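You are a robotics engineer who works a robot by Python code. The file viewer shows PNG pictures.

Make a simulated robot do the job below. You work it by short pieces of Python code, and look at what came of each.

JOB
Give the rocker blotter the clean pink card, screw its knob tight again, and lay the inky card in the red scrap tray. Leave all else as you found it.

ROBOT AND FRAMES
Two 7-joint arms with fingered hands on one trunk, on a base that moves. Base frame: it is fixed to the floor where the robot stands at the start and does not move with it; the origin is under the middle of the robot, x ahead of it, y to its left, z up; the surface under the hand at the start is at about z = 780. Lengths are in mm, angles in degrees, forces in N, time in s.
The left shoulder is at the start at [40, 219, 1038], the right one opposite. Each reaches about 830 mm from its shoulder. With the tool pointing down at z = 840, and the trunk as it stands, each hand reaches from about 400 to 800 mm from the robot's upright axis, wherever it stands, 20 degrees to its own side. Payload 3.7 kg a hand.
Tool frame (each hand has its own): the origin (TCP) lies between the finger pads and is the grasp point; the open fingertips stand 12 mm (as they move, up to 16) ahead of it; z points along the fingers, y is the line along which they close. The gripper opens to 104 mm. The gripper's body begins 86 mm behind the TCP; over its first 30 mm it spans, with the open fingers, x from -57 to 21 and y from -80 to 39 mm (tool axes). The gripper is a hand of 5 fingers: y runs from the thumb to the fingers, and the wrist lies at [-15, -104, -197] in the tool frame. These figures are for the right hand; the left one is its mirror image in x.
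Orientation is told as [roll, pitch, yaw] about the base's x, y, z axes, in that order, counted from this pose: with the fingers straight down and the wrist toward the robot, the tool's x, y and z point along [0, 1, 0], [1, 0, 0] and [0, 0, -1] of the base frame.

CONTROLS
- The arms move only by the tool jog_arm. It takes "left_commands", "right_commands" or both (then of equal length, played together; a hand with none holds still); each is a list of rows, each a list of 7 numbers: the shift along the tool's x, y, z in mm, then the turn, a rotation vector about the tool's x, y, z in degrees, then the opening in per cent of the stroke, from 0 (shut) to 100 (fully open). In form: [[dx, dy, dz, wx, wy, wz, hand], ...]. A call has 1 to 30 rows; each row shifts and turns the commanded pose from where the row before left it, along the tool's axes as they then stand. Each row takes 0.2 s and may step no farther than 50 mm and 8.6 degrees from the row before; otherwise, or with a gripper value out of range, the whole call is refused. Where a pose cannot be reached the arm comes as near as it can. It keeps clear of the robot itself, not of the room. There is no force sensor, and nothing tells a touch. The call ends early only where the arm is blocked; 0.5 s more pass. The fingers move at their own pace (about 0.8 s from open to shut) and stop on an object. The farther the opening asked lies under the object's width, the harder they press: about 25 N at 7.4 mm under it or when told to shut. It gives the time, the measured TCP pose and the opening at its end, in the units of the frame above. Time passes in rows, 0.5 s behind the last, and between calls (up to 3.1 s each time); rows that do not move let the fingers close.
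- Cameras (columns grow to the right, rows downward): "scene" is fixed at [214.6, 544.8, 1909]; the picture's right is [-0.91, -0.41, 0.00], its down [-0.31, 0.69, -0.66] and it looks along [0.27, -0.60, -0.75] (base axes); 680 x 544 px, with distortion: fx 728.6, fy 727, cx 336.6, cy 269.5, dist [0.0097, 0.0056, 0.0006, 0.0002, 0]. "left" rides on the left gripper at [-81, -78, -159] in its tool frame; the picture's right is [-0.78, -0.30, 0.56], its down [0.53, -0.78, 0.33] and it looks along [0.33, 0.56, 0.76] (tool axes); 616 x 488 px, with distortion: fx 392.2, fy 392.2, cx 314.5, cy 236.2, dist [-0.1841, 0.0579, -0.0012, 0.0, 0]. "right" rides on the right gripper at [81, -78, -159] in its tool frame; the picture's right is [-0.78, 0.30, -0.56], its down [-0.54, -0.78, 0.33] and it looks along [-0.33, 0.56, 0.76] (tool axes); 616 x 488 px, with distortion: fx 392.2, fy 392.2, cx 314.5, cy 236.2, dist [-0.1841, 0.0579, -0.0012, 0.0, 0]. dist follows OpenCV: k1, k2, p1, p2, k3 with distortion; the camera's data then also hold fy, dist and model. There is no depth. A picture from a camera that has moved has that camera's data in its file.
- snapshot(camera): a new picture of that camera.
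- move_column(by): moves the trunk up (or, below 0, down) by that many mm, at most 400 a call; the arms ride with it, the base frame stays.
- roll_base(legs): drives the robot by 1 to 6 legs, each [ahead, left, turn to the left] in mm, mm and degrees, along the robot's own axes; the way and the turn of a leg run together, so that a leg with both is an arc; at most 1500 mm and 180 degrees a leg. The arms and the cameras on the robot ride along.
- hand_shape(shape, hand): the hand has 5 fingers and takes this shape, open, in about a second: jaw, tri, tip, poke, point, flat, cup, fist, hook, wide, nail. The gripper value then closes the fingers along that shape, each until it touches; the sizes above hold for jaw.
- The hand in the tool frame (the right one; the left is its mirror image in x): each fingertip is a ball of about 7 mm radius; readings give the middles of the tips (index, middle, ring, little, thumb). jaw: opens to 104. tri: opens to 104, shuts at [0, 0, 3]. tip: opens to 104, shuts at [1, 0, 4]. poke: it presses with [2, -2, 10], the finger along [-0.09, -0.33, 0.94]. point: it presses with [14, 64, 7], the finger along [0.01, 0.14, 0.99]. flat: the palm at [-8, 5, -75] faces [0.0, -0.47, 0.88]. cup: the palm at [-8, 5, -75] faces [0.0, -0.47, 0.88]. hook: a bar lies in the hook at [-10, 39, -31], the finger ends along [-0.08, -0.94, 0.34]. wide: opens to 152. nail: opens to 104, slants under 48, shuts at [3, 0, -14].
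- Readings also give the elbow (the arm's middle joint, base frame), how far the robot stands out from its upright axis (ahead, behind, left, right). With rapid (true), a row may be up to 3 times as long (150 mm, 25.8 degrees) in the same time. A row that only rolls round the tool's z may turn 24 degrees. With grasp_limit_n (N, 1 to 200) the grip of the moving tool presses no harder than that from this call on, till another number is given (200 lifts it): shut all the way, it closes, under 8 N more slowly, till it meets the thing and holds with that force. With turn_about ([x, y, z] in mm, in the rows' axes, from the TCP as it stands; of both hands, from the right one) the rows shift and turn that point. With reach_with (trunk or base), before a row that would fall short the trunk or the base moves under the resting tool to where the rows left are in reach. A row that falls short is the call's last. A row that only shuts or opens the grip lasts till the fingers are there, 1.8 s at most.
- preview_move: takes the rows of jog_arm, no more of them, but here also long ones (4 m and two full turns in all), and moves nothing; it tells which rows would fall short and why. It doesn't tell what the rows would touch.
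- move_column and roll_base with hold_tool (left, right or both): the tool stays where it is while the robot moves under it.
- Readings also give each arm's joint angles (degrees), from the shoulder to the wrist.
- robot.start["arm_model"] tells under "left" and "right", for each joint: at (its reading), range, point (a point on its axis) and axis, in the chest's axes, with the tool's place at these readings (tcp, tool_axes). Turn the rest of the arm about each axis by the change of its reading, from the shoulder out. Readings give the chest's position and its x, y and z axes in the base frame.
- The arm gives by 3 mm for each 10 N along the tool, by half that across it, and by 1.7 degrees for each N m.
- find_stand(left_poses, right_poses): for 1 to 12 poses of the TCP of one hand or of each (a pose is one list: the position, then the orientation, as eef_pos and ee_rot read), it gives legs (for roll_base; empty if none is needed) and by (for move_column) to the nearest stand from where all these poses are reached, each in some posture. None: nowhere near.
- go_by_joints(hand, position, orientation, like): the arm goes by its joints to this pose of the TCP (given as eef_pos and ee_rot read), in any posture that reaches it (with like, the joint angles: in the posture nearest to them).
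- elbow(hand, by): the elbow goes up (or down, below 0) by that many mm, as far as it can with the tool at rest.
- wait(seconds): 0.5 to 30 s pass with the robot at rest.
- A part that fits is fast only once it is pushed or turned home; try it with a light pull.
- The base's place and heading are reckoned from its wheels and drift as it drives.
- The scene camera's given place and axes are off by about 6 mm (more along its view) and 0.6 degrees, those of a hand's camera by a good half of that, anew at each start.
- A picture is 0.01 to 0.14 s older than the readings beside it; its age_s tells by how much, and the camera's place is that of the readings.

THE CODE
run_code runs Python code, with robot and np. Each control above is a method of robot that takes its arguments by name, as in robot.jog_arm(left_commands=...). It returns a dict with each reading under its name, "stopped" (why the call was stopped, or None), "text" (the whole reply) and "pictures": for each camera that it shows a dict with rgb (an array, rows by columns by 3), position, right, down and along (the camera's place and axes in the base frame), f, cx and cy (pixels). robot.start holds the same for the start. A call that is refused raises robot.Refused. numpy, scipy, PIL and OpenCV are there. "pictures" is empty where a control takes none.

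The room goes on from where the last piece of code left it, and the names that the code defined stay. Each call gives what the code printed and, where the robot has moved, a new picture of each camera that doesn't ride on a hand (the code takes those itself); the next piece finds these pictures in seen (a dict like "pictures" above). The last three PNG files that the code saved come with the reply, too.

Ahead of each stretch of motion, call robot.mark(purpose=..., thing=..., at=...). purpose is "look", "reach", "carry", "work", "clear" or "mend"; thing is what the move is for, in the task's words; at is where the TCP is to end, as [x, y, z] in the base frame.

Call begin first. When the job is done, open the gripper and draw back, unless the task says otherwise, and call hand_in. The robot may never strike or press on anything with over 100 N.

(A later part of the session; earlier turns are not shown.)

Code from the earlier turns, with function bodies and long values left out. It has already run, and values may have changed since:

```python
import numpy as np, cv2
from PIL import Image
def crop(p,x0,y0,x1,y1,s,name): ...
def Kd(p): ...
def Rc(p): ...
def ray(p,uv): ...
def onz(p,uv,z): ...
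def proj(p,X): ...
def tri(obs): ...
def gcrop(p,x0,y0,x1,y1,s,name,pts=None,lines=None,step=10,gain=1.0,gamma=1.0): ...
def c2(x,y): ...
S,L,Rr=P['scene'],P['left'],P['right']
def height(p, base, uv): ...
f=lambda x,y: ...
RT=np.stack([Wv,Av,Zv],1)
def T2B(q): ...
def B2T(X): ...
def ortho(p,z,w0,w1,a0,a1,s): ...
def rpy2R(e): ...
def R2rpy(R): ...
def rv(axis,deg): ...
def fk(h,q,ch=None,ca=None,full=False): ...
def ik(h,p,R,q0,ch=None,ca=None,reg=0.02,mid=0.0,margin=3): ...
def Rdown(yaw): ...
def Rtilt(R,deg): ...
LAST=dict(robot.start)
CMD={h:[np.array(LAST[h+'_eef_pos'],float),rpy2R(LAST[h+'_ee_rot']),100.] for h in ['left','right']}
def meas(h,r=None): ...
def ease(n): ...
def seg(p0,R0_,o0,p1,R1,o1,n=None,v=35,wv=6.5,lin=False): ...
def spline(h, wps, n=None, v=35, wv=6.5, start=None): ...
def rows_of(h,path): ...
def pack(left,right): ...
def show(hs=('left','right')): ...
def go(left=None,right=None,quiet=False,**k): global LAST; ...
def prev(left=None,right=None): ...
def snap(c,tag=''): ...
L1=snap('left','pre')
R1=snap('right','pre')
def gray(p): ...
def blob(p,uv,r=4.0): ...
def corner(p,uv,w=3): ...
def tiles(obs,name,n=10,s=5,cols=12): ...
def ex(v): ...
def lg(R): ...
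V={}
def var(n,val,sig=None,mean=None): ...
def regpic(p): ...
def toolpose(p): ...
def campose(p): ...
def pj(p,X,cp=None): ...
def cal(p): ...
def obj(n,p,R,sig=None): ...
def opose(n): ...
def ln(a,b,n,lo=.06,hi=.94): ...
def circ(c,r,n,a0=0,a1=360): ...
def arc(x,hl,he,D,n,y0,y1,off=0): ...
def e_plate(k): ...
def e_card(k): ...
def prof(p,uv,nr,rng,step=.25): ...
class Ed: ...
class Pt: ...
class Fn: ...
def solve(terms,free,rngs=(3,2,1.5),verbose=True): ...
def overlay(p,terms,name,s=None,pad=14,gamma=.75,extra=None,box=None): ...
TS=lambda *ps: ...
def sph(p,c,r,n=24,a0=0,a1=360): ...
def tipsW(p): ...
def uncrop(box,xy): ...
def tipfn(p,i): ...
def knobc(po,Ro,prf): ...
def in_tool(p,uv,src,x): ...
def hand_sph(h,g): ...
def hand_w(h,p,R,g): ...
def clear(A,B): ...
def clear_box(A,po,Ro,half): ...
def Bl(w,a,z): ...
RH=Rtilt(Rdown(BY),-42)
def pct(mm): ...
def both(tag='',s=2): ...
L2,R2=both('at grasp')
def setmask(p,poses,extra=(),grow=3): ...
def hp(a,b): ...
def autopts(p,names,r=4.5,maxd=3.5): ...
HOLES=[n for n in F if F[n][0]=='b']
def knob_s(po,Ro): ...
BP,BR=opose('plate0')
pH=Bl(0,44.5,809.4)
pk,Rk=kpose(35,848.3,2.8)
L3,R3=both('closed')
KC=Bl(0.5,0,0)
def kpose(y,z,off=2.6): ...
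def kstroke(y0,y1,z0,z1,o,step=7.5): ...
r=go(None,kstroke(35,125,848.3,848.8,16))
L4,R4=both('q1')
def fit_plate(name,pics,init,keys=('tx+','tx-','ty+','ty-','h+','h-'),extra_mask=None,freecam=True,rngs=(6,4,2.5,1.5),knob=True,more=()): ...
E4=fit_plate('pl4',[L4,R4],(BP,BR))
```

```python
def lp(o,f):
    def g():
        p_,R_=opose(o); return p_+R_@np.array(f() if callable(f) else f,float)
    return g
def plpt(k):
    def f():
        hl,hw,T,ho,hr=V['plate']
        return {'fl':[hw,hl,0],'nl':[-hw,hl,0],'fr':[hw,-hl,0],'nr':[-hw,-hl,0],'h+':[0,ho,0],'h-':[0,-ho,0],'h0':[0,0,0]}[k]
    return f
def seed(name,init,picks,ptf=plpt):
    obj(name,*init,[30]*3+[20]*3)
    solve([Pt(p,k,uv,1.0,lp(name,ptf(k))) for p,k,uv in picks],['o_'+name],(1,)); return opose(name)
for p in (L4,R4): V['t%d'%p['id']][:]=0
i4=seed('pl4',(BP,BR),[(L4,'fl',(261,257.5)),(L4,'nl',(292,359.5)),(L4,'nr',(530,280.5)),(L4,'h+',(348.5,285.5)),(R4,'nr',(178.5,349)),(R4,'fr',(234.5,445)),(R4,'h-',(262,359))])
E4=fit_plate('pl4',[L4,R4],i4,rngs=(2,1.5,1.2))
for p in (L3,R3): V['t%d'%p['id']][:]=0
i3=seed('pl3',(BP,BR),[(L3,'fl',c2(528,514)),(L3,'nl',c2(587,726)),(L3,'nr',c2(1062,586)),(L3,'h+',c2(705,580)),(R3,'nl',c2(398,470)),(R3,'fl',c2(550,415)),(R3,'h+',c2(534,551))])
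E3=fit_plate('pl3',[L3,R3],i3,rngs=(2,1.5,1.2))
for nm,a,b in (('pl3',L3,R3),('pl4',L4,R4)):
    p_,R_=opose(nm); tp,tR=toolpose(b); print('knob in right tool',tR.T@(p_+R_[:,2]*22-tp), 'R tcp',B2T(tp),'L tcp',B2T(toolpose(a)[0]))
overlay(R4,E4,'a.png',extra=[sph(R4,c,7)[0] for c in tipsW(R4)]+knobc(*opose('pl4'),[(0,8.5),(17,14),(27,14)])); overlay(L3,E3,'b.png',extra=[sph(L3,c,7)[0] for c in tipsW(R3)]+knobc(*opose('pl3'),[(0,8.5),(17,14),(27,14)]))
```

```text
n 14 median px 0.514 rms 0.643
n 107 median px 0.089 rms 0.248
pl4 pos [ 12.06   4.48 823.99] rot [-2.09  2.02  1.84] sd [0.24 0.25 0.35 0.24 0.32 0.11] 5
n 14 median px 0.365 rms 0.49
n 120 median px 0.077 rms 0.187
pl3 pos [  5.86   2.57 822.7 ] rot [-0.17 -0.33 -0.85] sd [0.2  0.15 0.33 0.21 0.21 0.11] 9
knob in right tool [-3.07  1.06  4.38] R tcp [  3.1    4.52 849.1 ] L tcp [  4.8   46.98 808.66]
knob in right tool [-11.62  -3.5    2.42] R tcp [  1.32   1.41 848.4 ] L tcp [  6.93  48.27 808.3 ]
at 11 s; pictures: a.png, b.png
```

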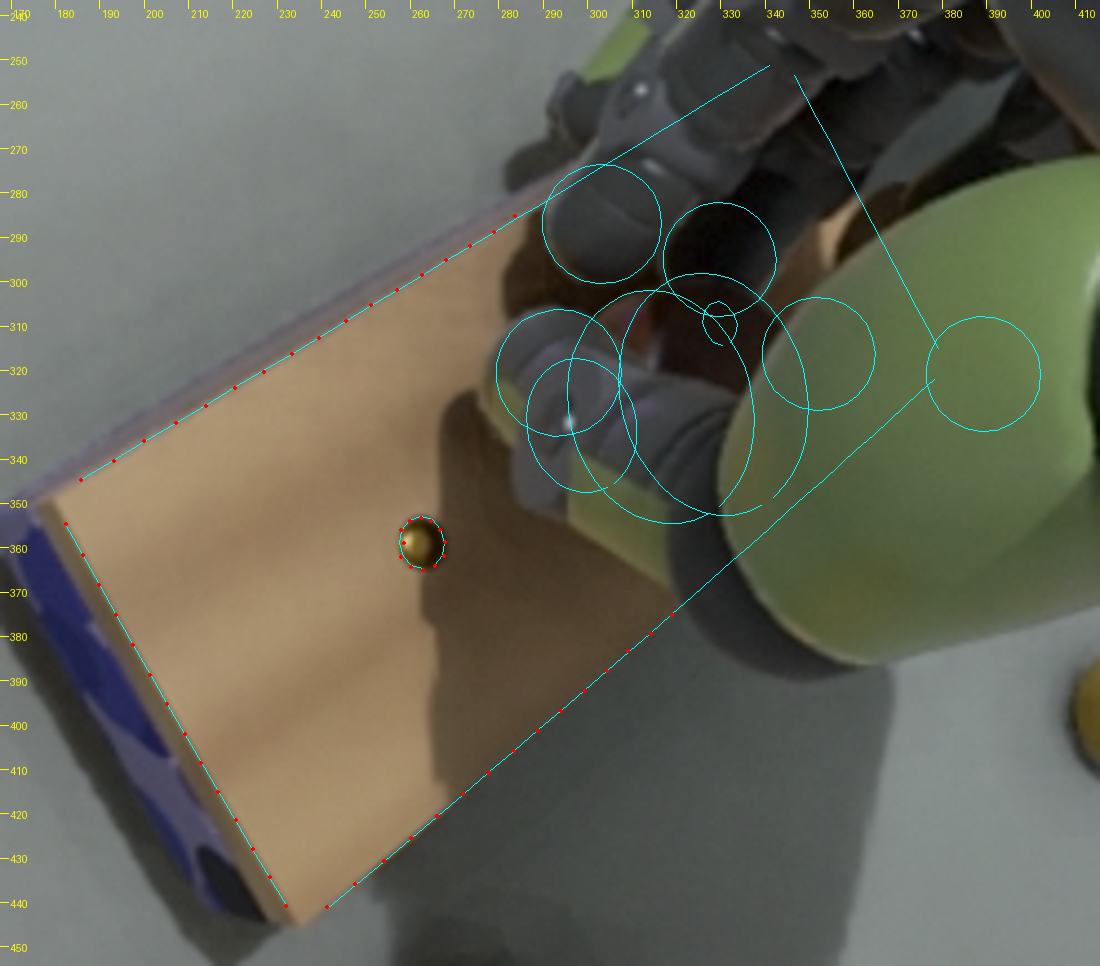

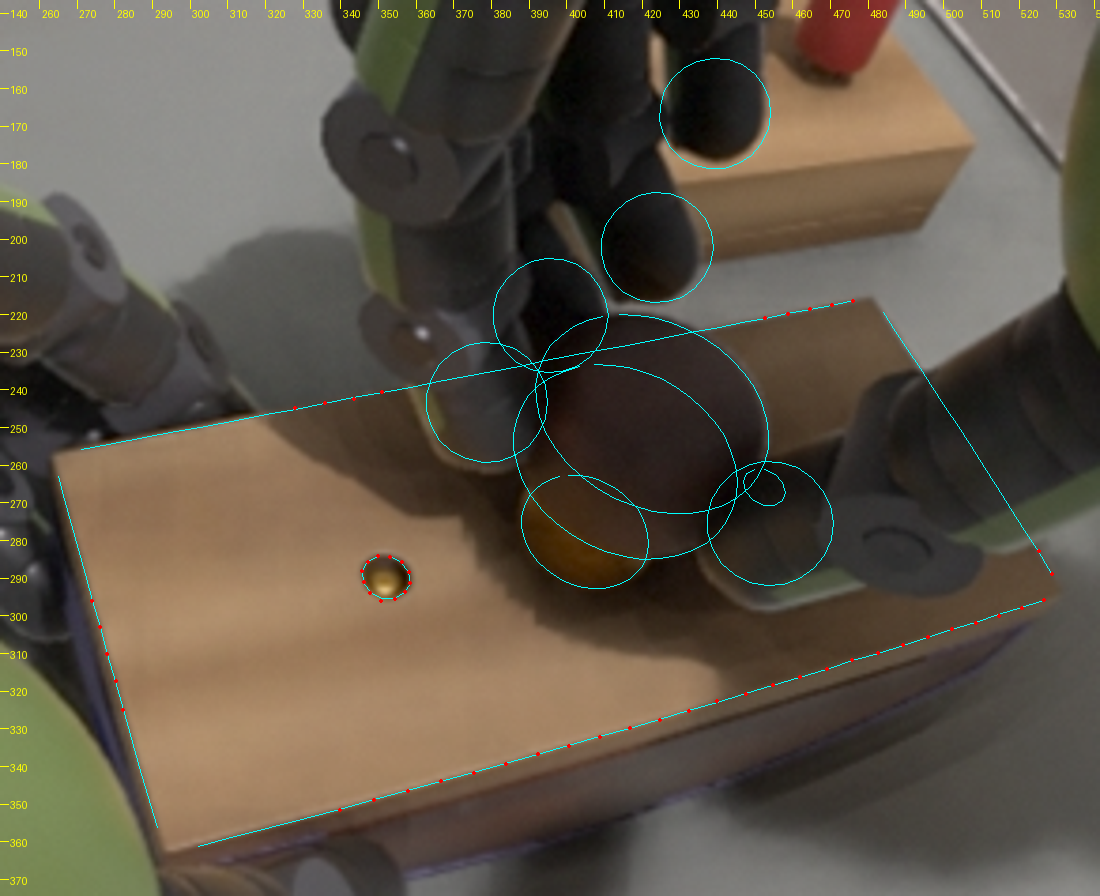

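```python
robot.mark(purpose='work',thing='knob: open and swing back for the next stroke',at=[float(x) for x in kpose(35,848.3)[0]])
p0,R0c,_=CMD['right']
back=kstroke(125,35,848.8,848.3,44,step=8.2)
r=go(None,[(p0,R0c,44)]+back); show(['left'])
L5,R5=both('back'); print(r['left_fingertips'],r['right_fingertips'])
def knobview(p,po,Ro,half=20,s=16,z=30):
    g=np.arange(half,-half,-1/s); Wg,Ag=np.meshgrid(g,g,indexing='ij')
    X=po+Wg[...,None]*Ro[:,0]+Ag[...,None]*Ro[:,1]+z*Ro[:,2]
    uv=pj(p,X.reshape(-1,3)).reshape(*Wg.shape,2).astype(np.float32)
    return cv2.remap(p['rgb'],uv[...,0],uv[...,1],cv2.INTER_CUBIC)
E5=fit_plate('pl5',[L5,R5],opose('pl3'),rngs=(5,3,2,1.5,1.2))
def enh(a,k=3.2): return np.clip((a.astype(float)-10)*k,0,255).astype(np.uint8)
Image.fromarray(np.vstack([np.hstack([enh(knobview(p,*opose(o))) for p,o in row]) for row in [[(L2,'plate0'),(L5,'pl5')],[(R2,'plate0'),(R5,'pl5')]]])).save('a.png')
```

```text
right T [  3.92   5.63 848.  ] err [ 0.35  0.99 -0.3 ] rot err [ 0.14 -0.02  0.3 ] open 43.3 q [-14.6, 118.8, -1.5, 119.9, 91.0, -26.5, 24.6]
left T [  4.04  46.14 807.4 ] err [-0.78 -0.88 -2.  ] rot err [ 0.1  -0.1  -0.26] open 47.5 q [72.5, -8.4, -86.3, 75.1, 45.2, -43.0, 89.8]
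[[-6.4, 34.0, 4.1], [11.3, 34.2, 4.6], [27.0, 27.6, 0.5], [42.1, 28.8, -11.9], [-0.3, -29.8, 3.5]] [[5.4, 29.6, 3.8], [-11.4, 29.8, 4.3], [-28.0, 29.4, -0.2], [-42.4, 31.5, -12.0], [-0.5, -31.0, 2.8]]
n 115 median px 0.075 rms 0.225
pl5 pos [  5.98   2.46 822.55] rot [-0.06 -0.09 -0.31] sd [0.2  0.15 0.33 0.16 0.23 0.1 ] 9
at 14 s; pictures: scene, l.png, r.png, a.png
```

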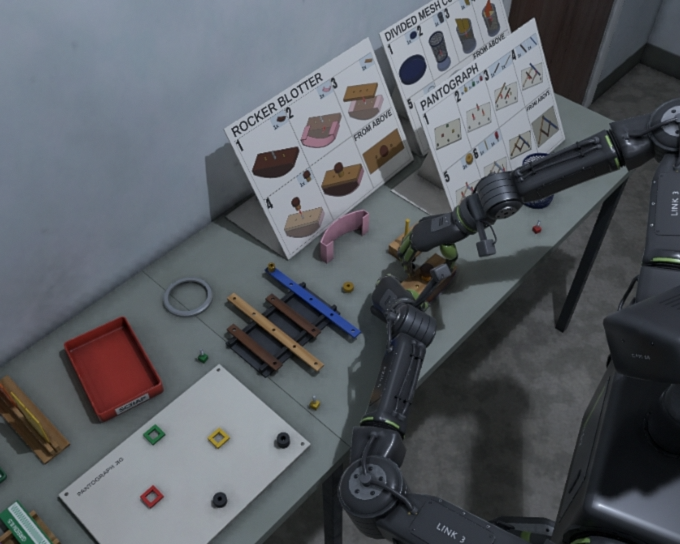

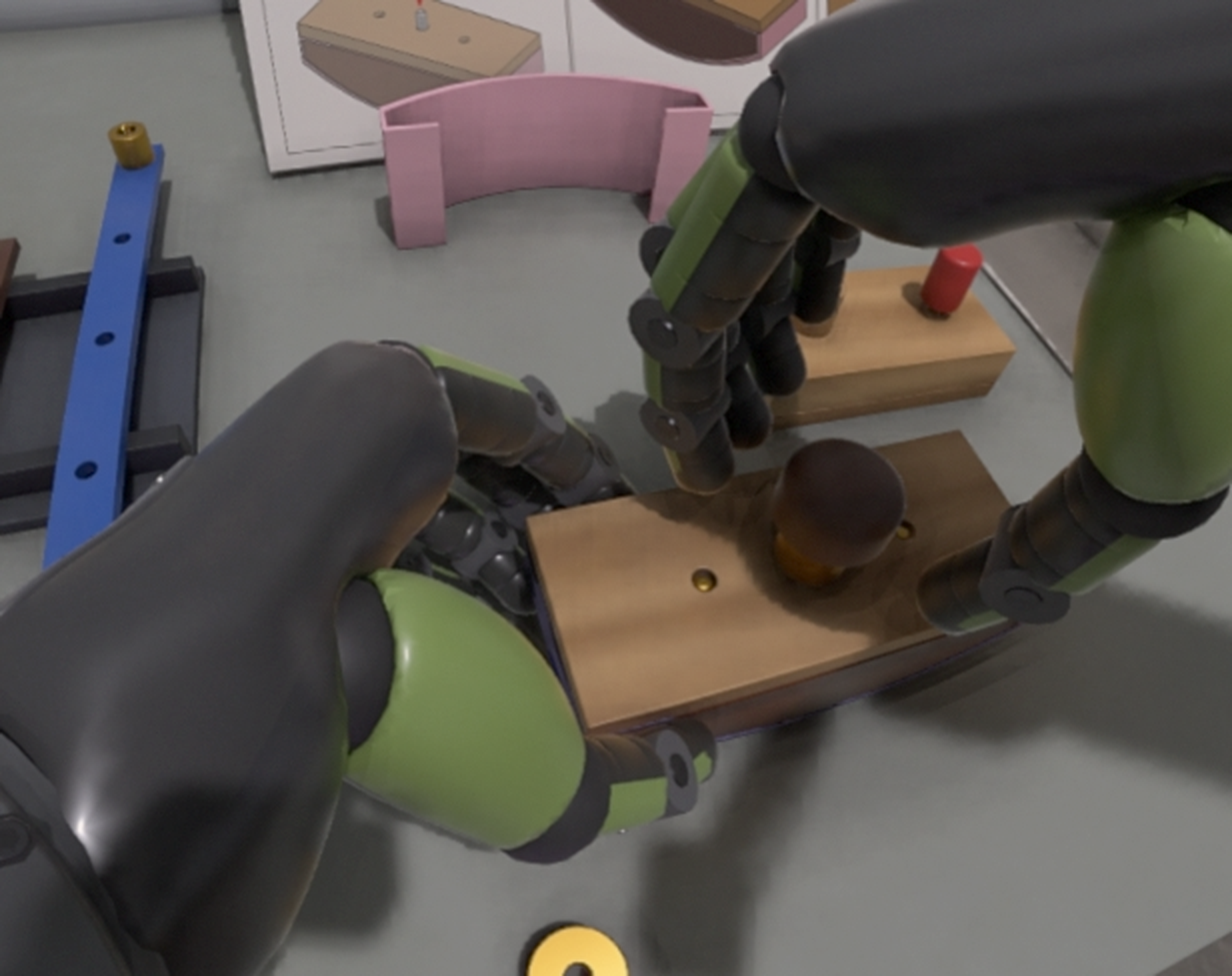

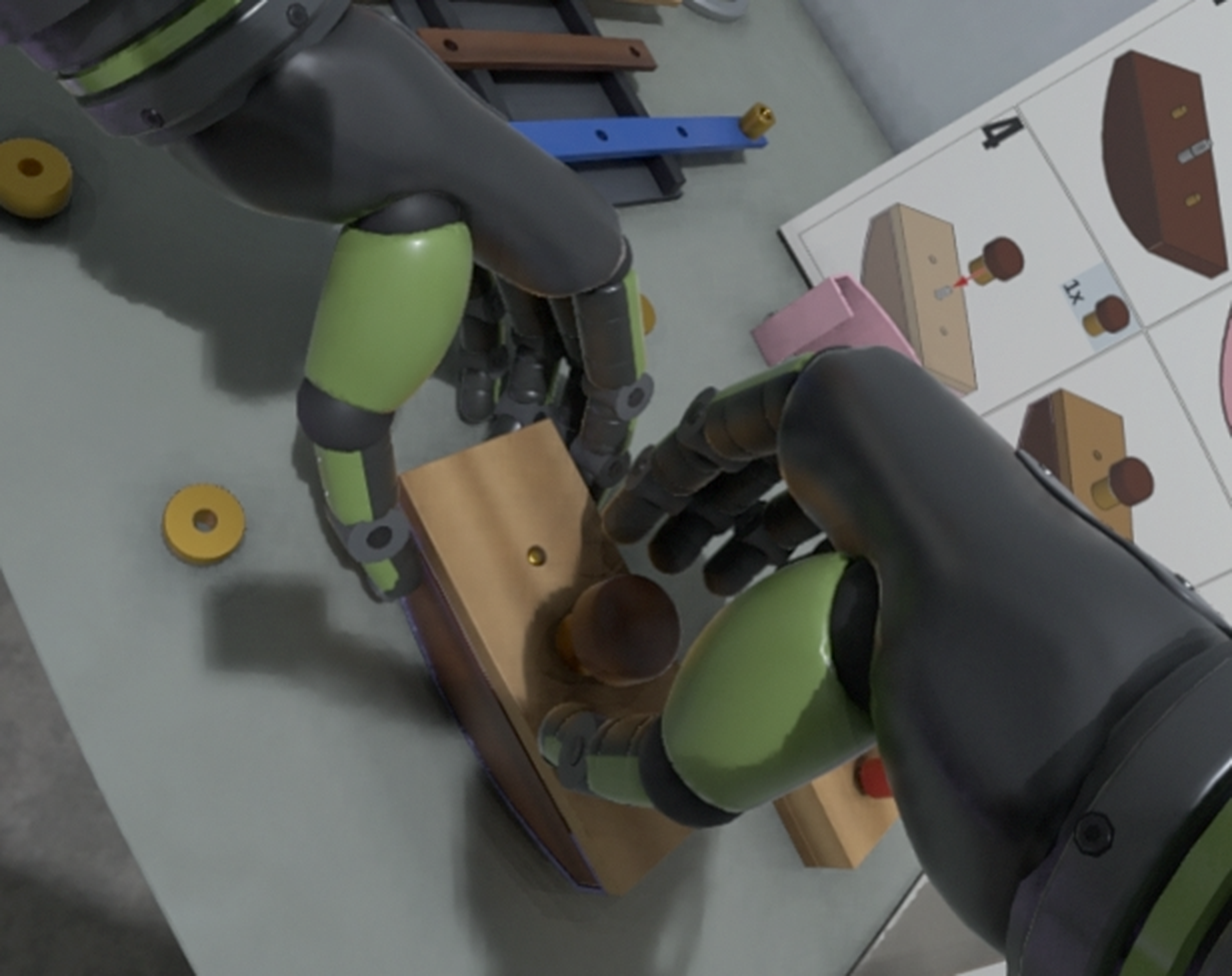

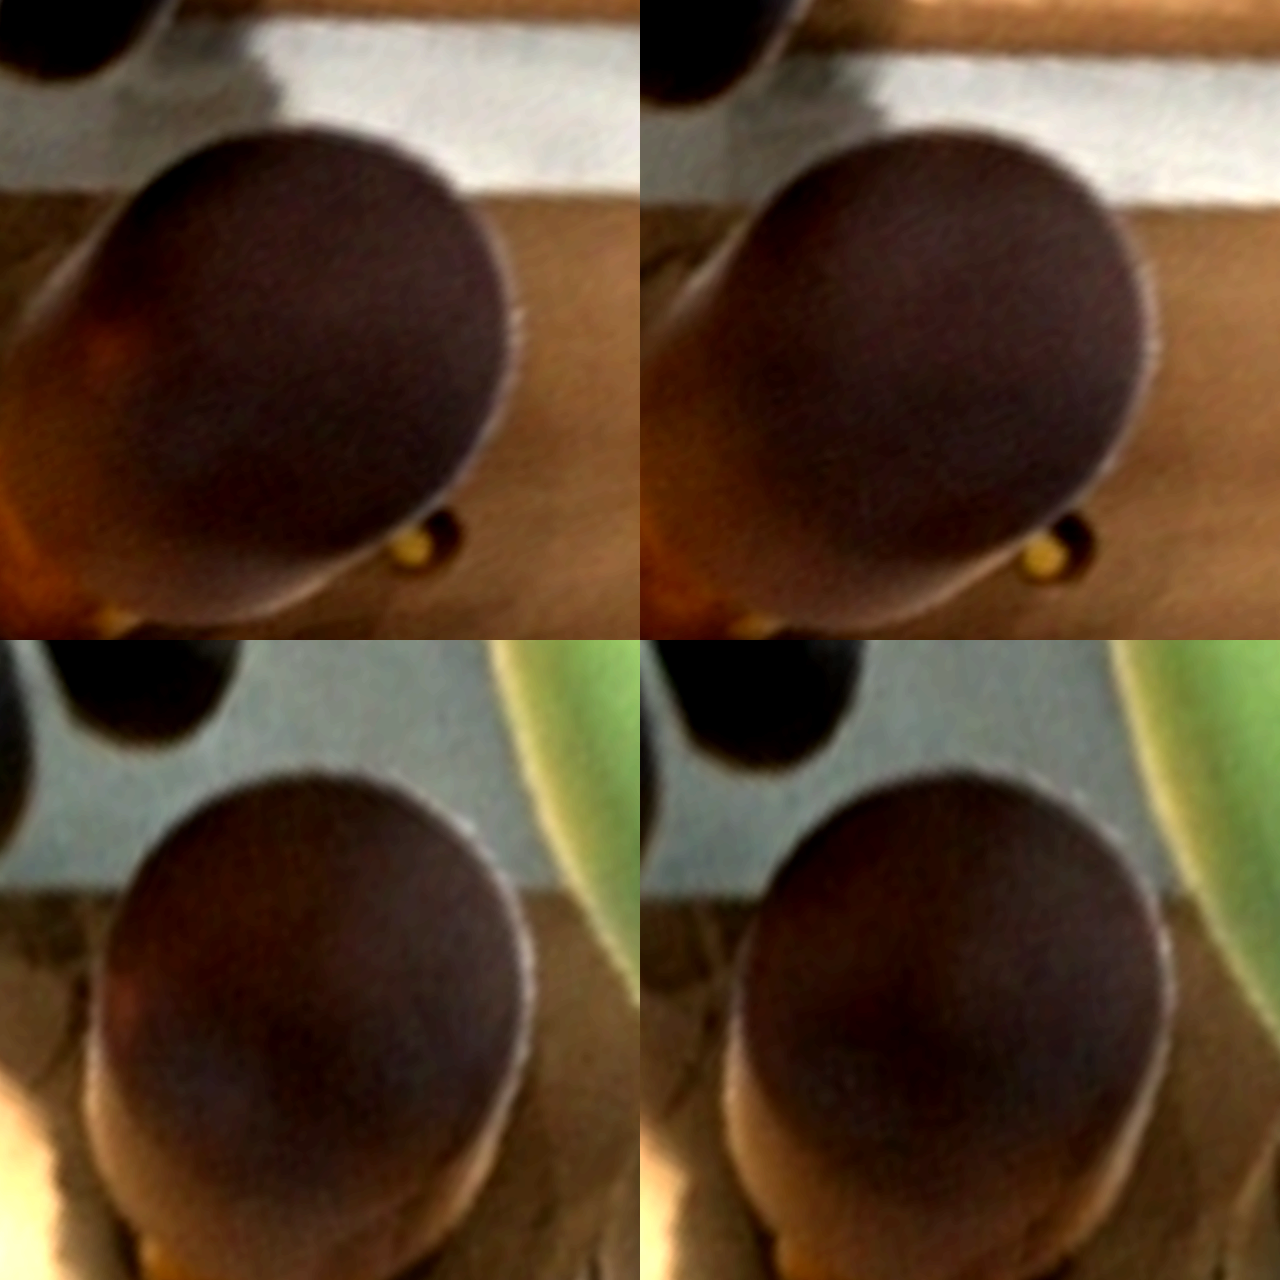

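```python
p5,R5_=opose('pl5'); KC=np.array([p5[0],p5[1],0])
print('R tool vs cmd',(toolpose(R5)[0]-CMD['right'][0])@RT)
def kpose(y,z,off=2.6):
    R=Rdown(y); return KC+[0,0,z]+R[:,0]*off,R
def kstroke(y0,y1,z0,z1,o,step=7.5,off=2.6,off1=None):
    n=int(np.ceil(abs(y1-y0)/step)); off1=off if off1 is None else off1
    return [(*kpose(y0+(y1-y0)*t,z0+(z1-z0)*t,off+(off1-off)*t),o) for t in np.arange(1,n+1)/n]
def tips(h): return np.array(LAST[h+'_fingertips'])
robot.mark(purpose='work',thing='unscrew the knob',at=[float(x) for x in kpose(60,848.3)[0]])
pk,Rk=kpose(35,848.3,-3.5)
r=go(None,[(pk,Rk,36),(pk,Rk,0),(pk,Rk,0)]); print(tips('right').tolist())
L6,R6=both('closed2')
r=go(None,kstroke(35,65,848.3,848.3,0,off=-3.5)); show(['left']); print(tips('right').tolist(),tips('left').tolist())
L7,R7=both('t30')
```

```text
R tool vs cmd [-0.3   1.2   0.46]
right T [  8.22  -0.01 847.7 ] err [ 0.24  0.4  -0.6 ] rot err [0.08 0.06 0.3 ] open 21.4 q [-14.8, 118.0, -1.3, 118.6, 92.7, -27.0, 21.8]
[[6.4, 18.9, 3.4], [-10.7, 12.9, 3.0], [-27.3, 8.1, 0.1], [-42.6, 11.4, -12.2], [-0.2, -18.8, 2.6]]
right T [ 10.97   2.18 850.5 ] err [1.82 1.2  2.2 ] rot err [ 0.01 -0.22  0.2 ] open 13.0 q [-28.8, 106.7, 19.7, 105.9, 123.0, -44.1, -36.6]
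left T [  3.6   45.25 810.5 ] err [-1.23 -1.76  1.1 ] rot err [-0.3  -0.2  -0.46] open 47.5 q [72.5, -8.3, -86.2, 75.6, 44.9, -42.9, 90.0]
[[4.2, 8.0, -0.8], [-10.1, 8.4, 1.1], [-27.3, 9.1, -0.3], [-42.6, 10.4, -11.8], [-3.1, 1.6, -4.4]] [[-6.8, 31.8, 3.7], [9.5, 34.5, 2.9], [27.0, 27.6, 0.5], [42.1, 28.8, -11.9], [3.0, -30.8, 3.3]]
at 18 s; pictures: scene, l.png, r.png
```

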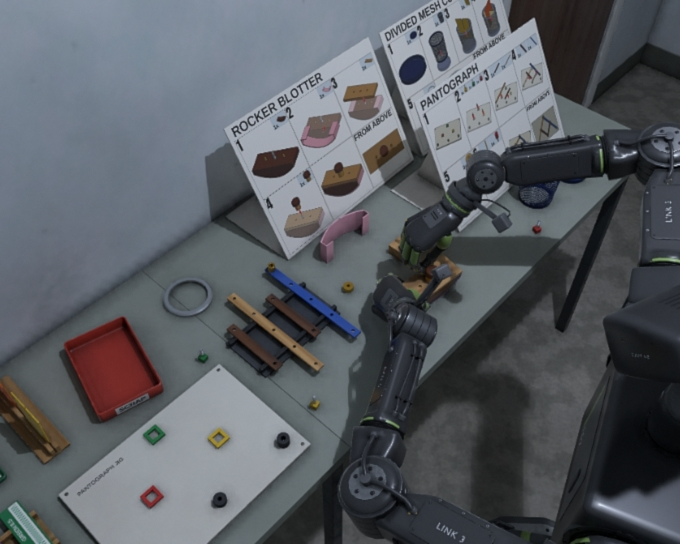

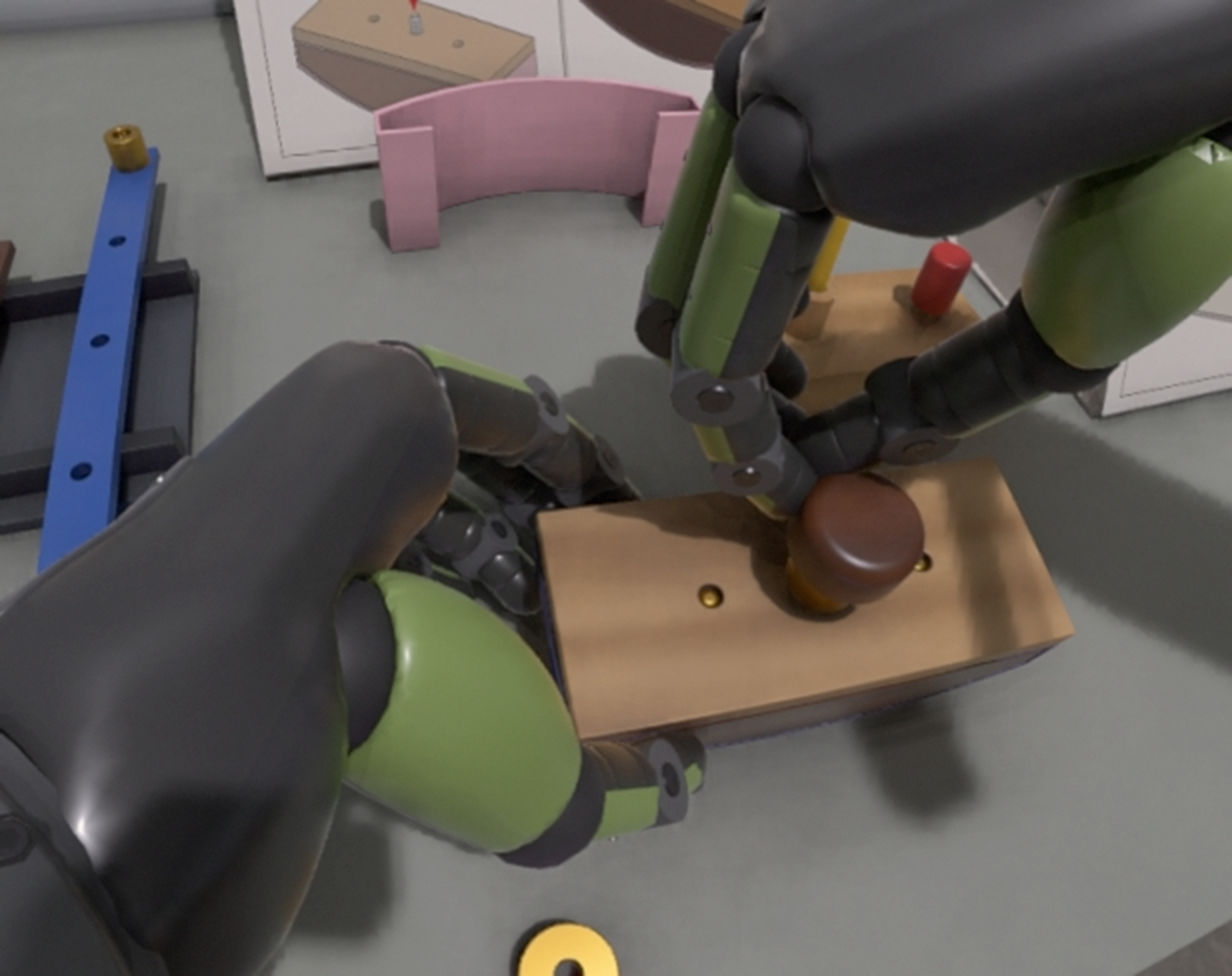

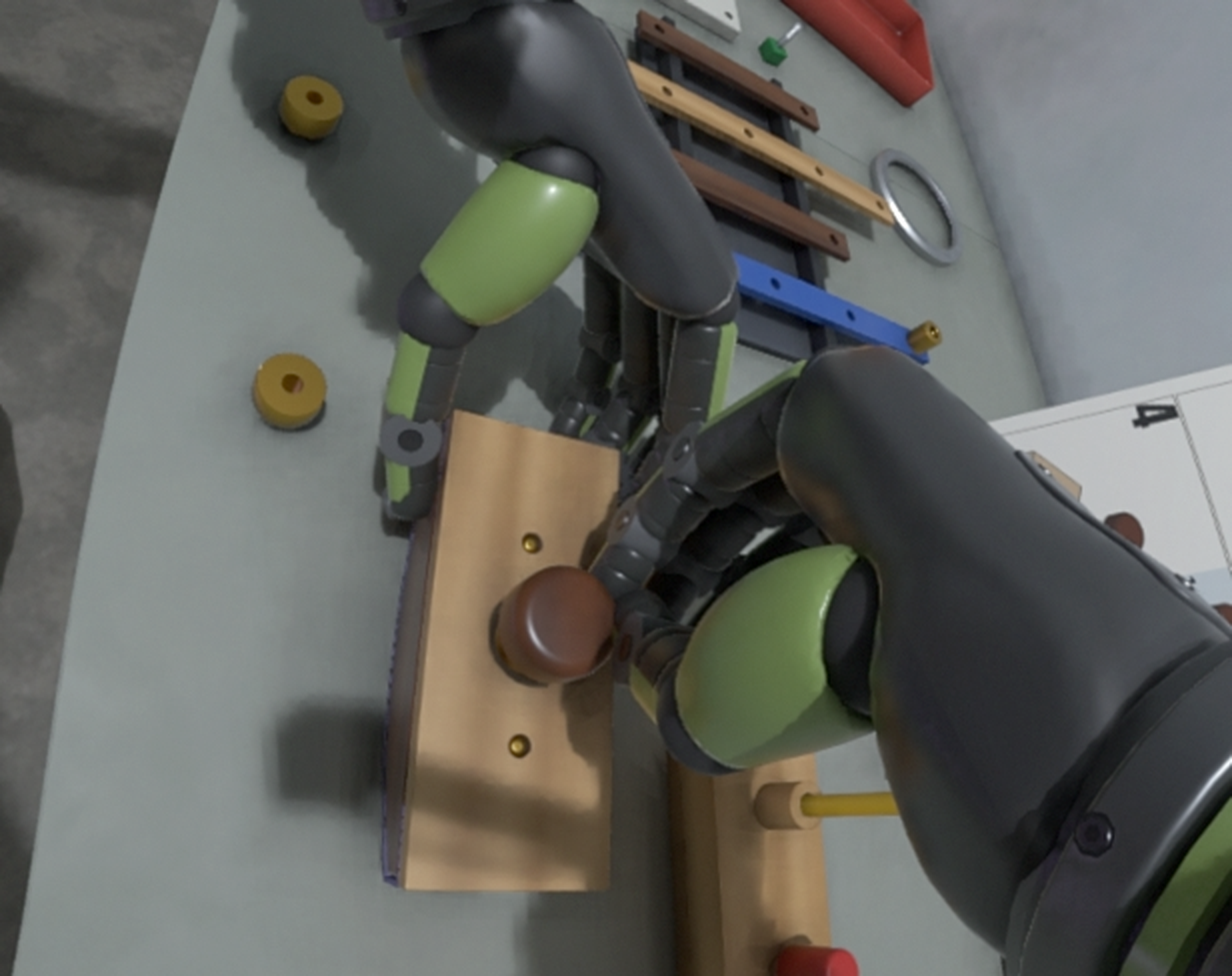

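```python
robot.mark(purpose='mend',thing='knob slipped out of the grip: open the hand',at=[float(x) for x in kpose(55,848.3,0)[0]])
p0,R0c,_=CMD['right']
r=go(None,[(p0,R0c,46),(*kpose(60,848.3,-1.5),46),(*kpose(53,848.3,0),46)]); show(['left']); print(tips('right').tolist(),tips('left').tolist())
L8,R8=both('open')
E6=fit_plate('pl6',[L6,R6],opose('pl5'),rngs=(4,3,2,1.5,1.2))
i7=seed('pl7',(BP,BR),[(L7,'fl',c2(538,511)),(L7,'nr',c2(1075,631)),(L7,'fr',c2(994,461)),(L7,'h+',c2(710,596)),(R7,'nl',c2(456,408)),(R7,'fr',c2(610,891)),(R7,'h+',c2(531,543)),(R7,'h-',c2(519,746))])
E7=fit_plate('pl7',[L7,R7],i7,rngs=(2,1.5,1.2))
for nm,a,b in (('pl6',L6,R6),('pl7',L7,R7)):
    p_,R_=opose(nm); tp,tR=toolpose(b); print('knob in right tool',tR.T@(p_+R_[:,2]*22-tp), 'R tcp',B2T(tp),'L tcp',B2T(toolpose(a)[0]))
gcrop(L6,330,150,560,340,5,'a.png',gamma=.55)
```

```text
right T [  5.16   3.82 848.  ] err [-0.82  1.37 -0.3 ] rot err [-0.14 -0.02  0.3 ] open 48.0 q [-20.0, 107.3, 10.4, 112.3, 110.6, -38.3, -15.0]
left T [  4.65  46.86 809.  ] err [-0.18 -0.15 -0.4 ] rot err [ 0.    0.2  -0.26] open 48.1 q [72.6, -8.4, -86.2, 75.1, 45.4, -43.0, 89.7]
[[5.6, 30.0, 3.5], [-10.5, 31.1, 3.6], [-27.0, 32.0, -0.6], [-43.3, 33.3, -12.1], [0.5, -32.6, 3.0]] [[-4.9, 32.6, 3.8], [11.2, 33.8, 3.1], [27.0, 27.6, 0.5], [42.1, 28.8, -11.9], [-2.1, -29.8, 3.0]]
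n 125 median px 0.09 rms 0.294
pl6 pos [  6.46   2.79 822.94] rot [-0.73  0.07 -0.08] sd [0.22 0.16 0.34 0.2  0.19 0.11] 9
n 16 median px 0.678 rms 0.876
n 159 median px 0.084 rms 0.238
pl7 pos [ -2.43   1.2  824.6 ] rot [-0.59 -5.53 -5.63] sd [0.2  0.21 0.3  0.12 0.18 0.07] 12
knob in right tool [3.28 0.37 3.09] R tcp [  8.08   0.18 848.03] L tcp [  4.85  46.82 808.43]
knob in right tool [14.06 -7.88  3.8 ] R tcp [ 11.51   2.75 850.37] L tcp [  3.37  45.09 810.13]
at 19 s; pictures: scene, l.png, r.png, a.png
```

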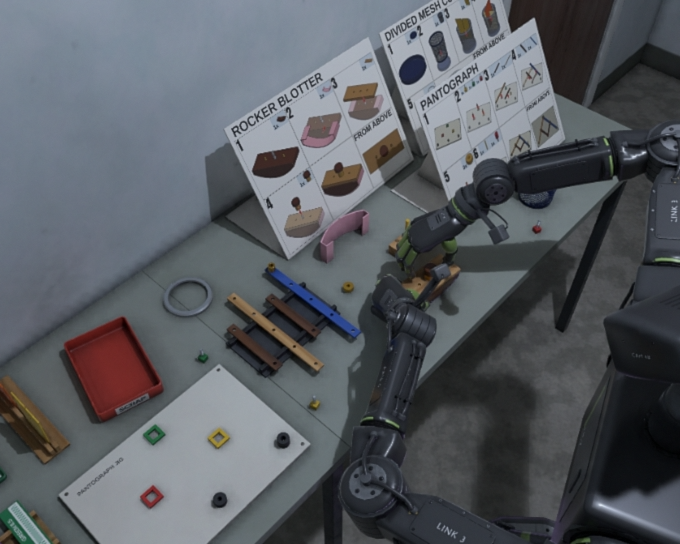

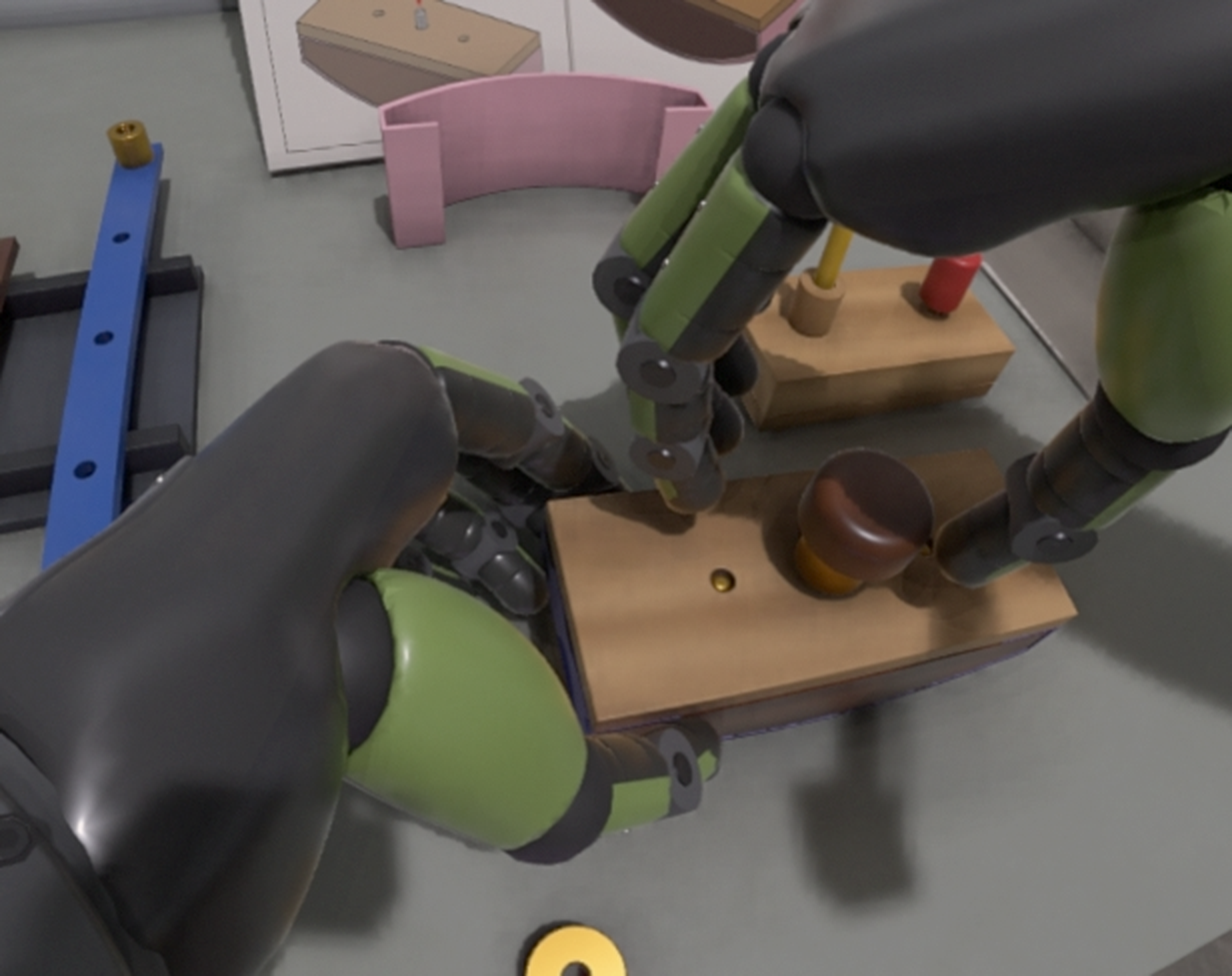

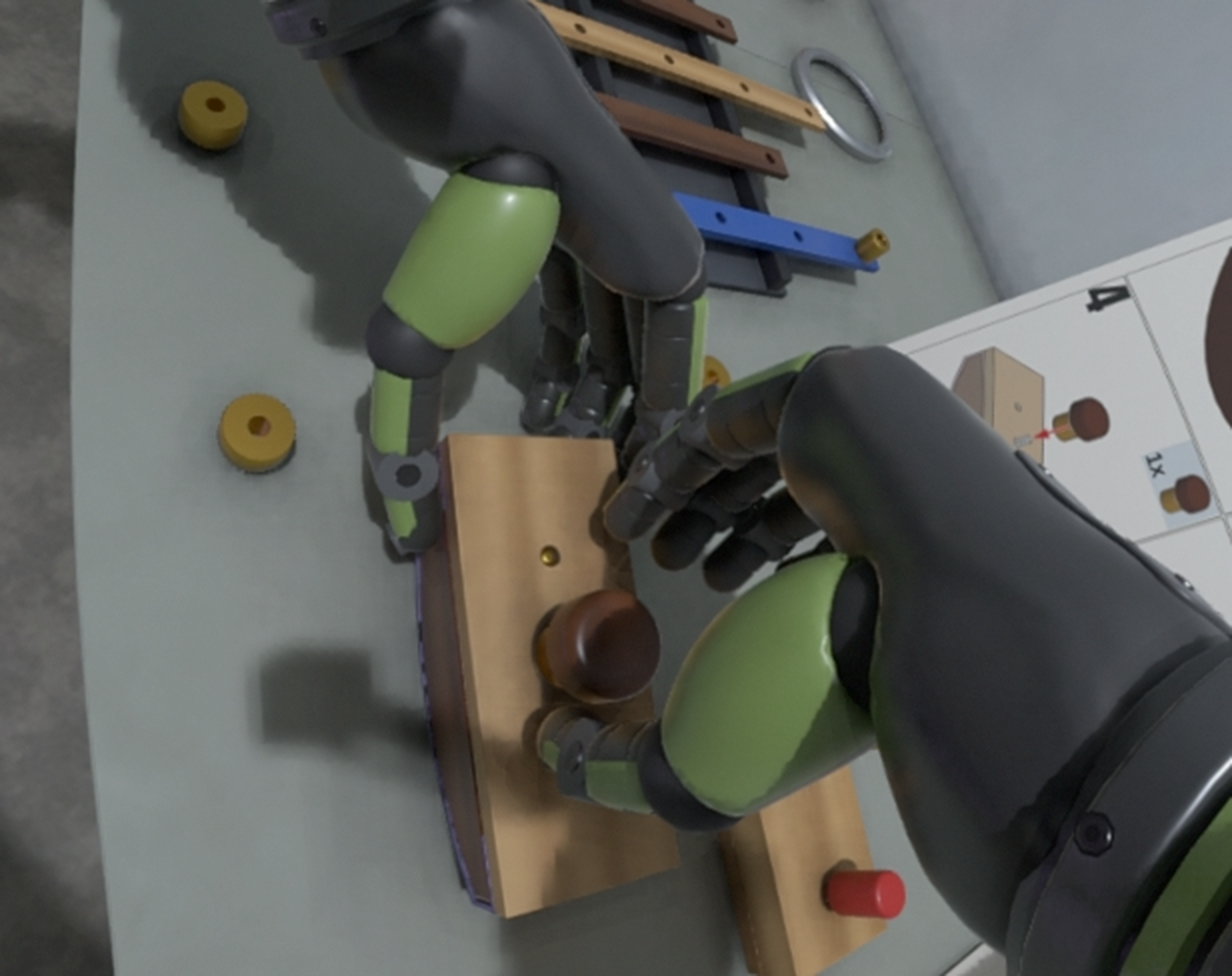

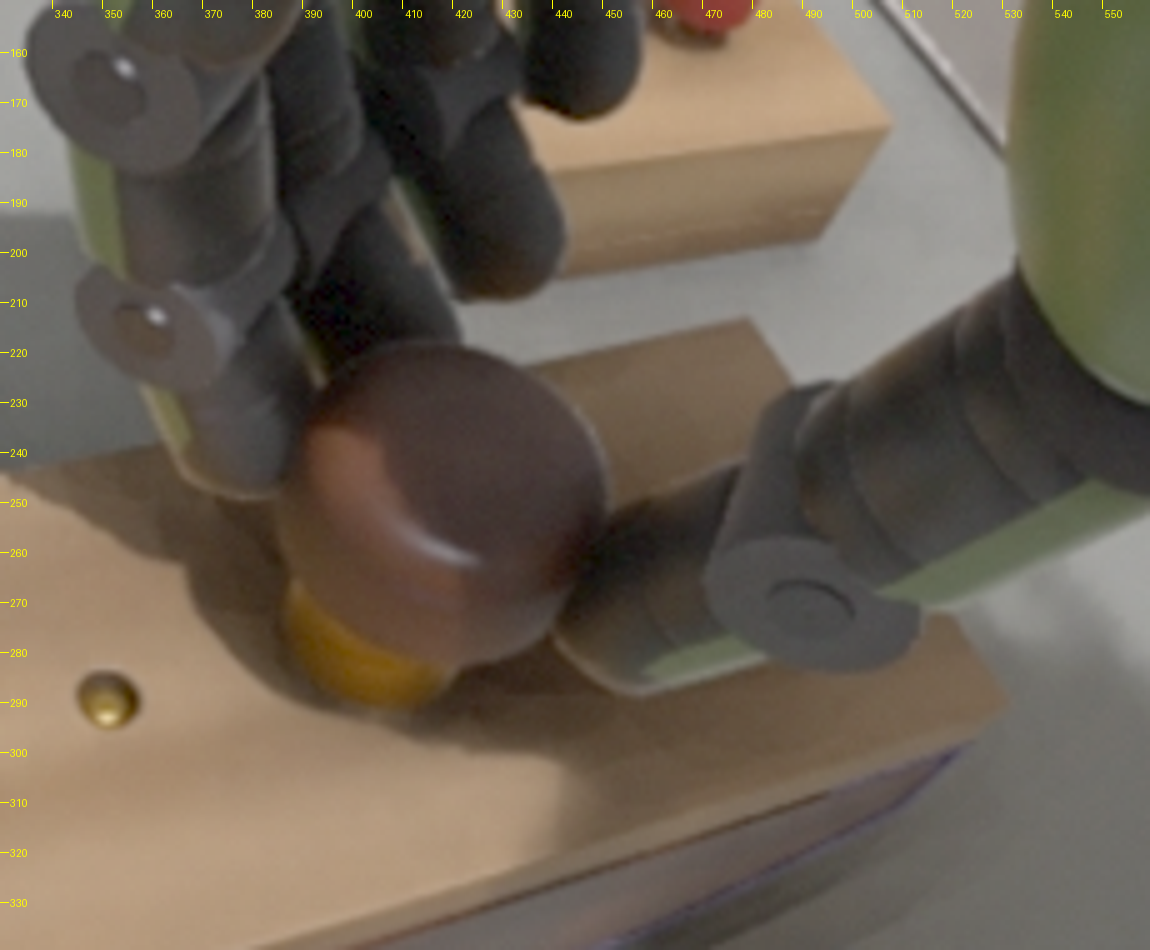

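```python
i8=seed('pl8',(BP,BR),[(L8,'fl',c2(548,501)),(L8,'nr',c2(1077,612)),(L8,'fr',c2(986,448)),(L8,'h+',c2(722,580)),(R8,'nl',c2(448,434)),(R8,'nr',c2(507,917)),(R8,'h+',c2(549,555))])
E8=fit_plate('pl8',[L8,R8],i8,rngs=(2,1.5,1.2))
def hc(a):
    a=a.astype(np.float32); c=a[len(a)//2-80:len(a)//2+80,len(a)//2-80:len(a)//2+80]; m=c.mean((0,1))
    return np.clip(128+(a/m-1)*420,0,255).astype(np.uint8)
rows=[[(Rr,'plate0'),(L1,'plate0'),(R1,'plate0')],[(L7,'pl7'),(R7,'pl7'),(L8,'pl8')]]
Image.fromarray(np.vstack([np.hstack([hc(knobview(p,*opose(o),half=18,s=12,z=31)) for p,o in row]) for row in rows])).save('a.png')
Image.fromarray(np.vstack([np.hstack([enh(knobview(p,*opose(o),half=27,s=8,z=18),2) for p,o in row]) for row in rows])).save('b.png')
```

```text
n 14 median px 0.526 rms 0.819
n 148 median px 0.08 rms 0.194
pl8 pos [  1.93  -1.12 824.02] rot [ 1.79 -2.78 -3.96] sd [0.2  0.18 0.31 0.16 0.15 0.08] 12
at 19 s; pictures: a.png, b.png
```

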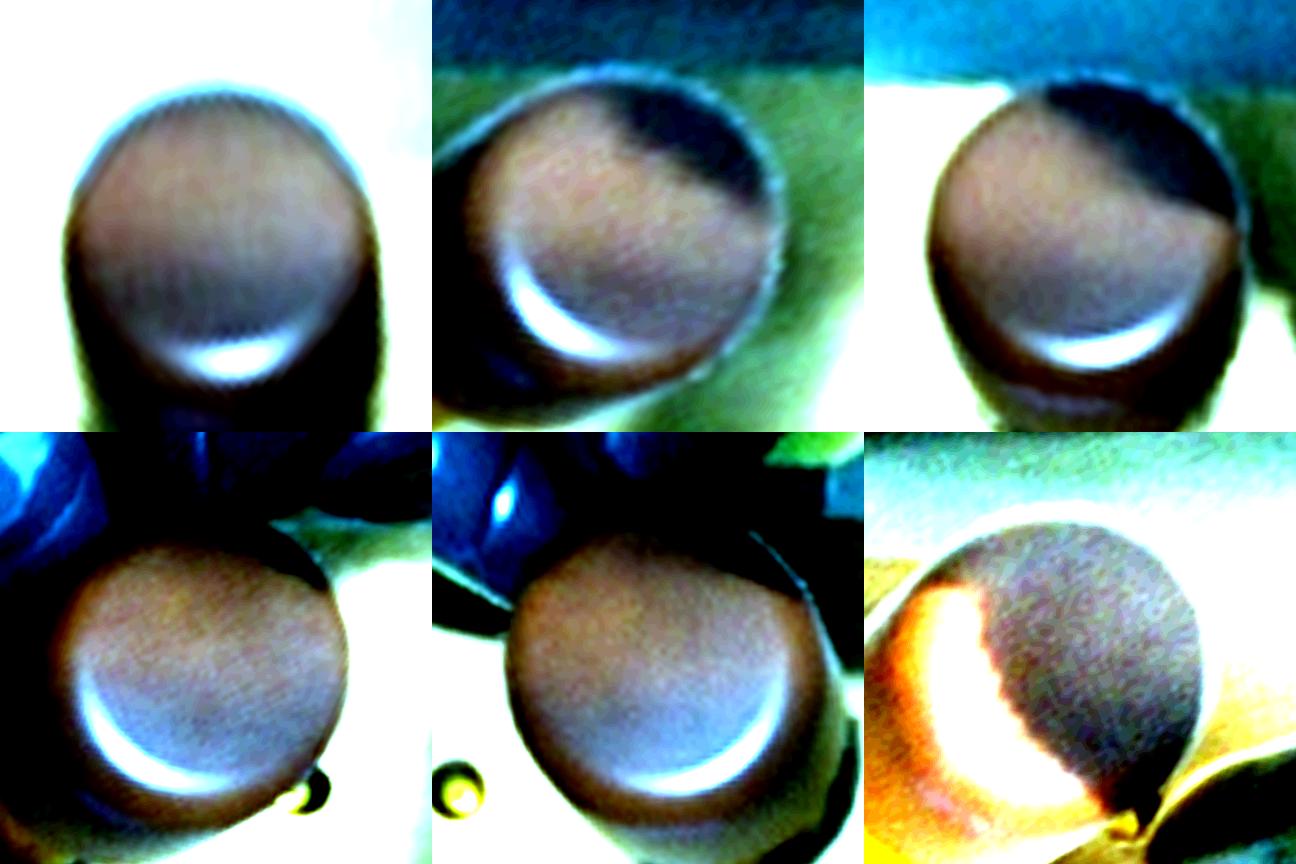

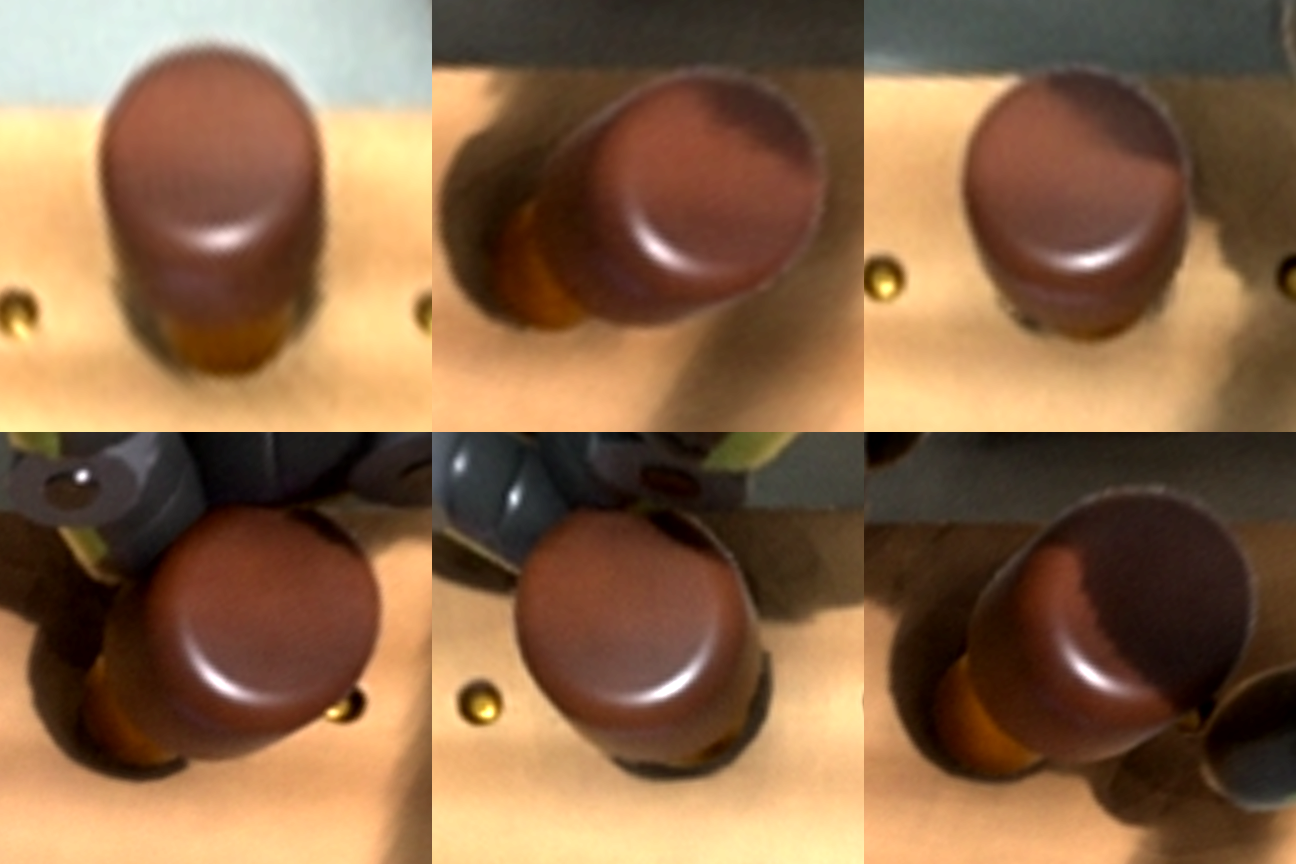

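```python
p8,R8_=opose('pl8'); kc=p8+R8_[:,2]*22; print(B2T(kc)); KC=T2B([2.5,0.5,0])
robot.mark(purpose='mend',thing='reseat the blotter in the left hand, take the knob from the other side',at=[float(x) for x in kpose(155,856,-2.5)[0]])
pathR=[(*kpose(y,z,0),46) for y,z in zip(np.linspace(53,155,14)[1:],[853,858,862,864,865,865,865,865,864,862,860,858,856])]
pl,Rl,_=CMD['left']
pathL=[(pl,Rl,42),(pl,Rl,42),(pl,Rl,42),(pl,Rl,52),(pl,Rl,62),(pl,Rl,64)]
Hs=hand_w('left',pl,Rl,66); print([clear(Hs,hand_w('right',a,b,48))[0] for a,b,c in pathR])
r=go(pathL,pathR); print(tips('left').tolist())
L9,R9=both('reseat')
```

```text
[  0.84  -1.76 845.98]
[np.float64(28.1), np.float64(30.5), np.float64(30.4), np.float64(29.6), np.float64(27.9), np.float64(26.5), np.float64(22.8), np.float64(20.9), np.float64(20.2), np.float64(21.0), np.float64(23.6), np.float64(22.8), np.float64(19.1)]
left T [  4.93  47.27 809.1 ] err [ 0.1   0.26 -0.3 ] rot err [ 0.    0.1  -0.16] open 68.6 q [72.6, -8.4, -86.2, 75.3, 45.0, -43.1, 90.0]
right T [  3.8    1.58 854.3 ] err [ 1.3   1.08 -1.7 ] rot err [0.04 0.31 0.3 ] open 48.0 q [-61.5, 130.1, 44.0, 73.5, 144.8, -96.1, -126.8]
[[-6.2, 39.6, 4.1], [11.3, 41.2, 4.3], [27.5, 41.7, 0.0], [42.7, 40.9, -12.2], [0.1, -40.6, 2.2]]
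at 22 s; pictures: scene, l.png, r.png
```

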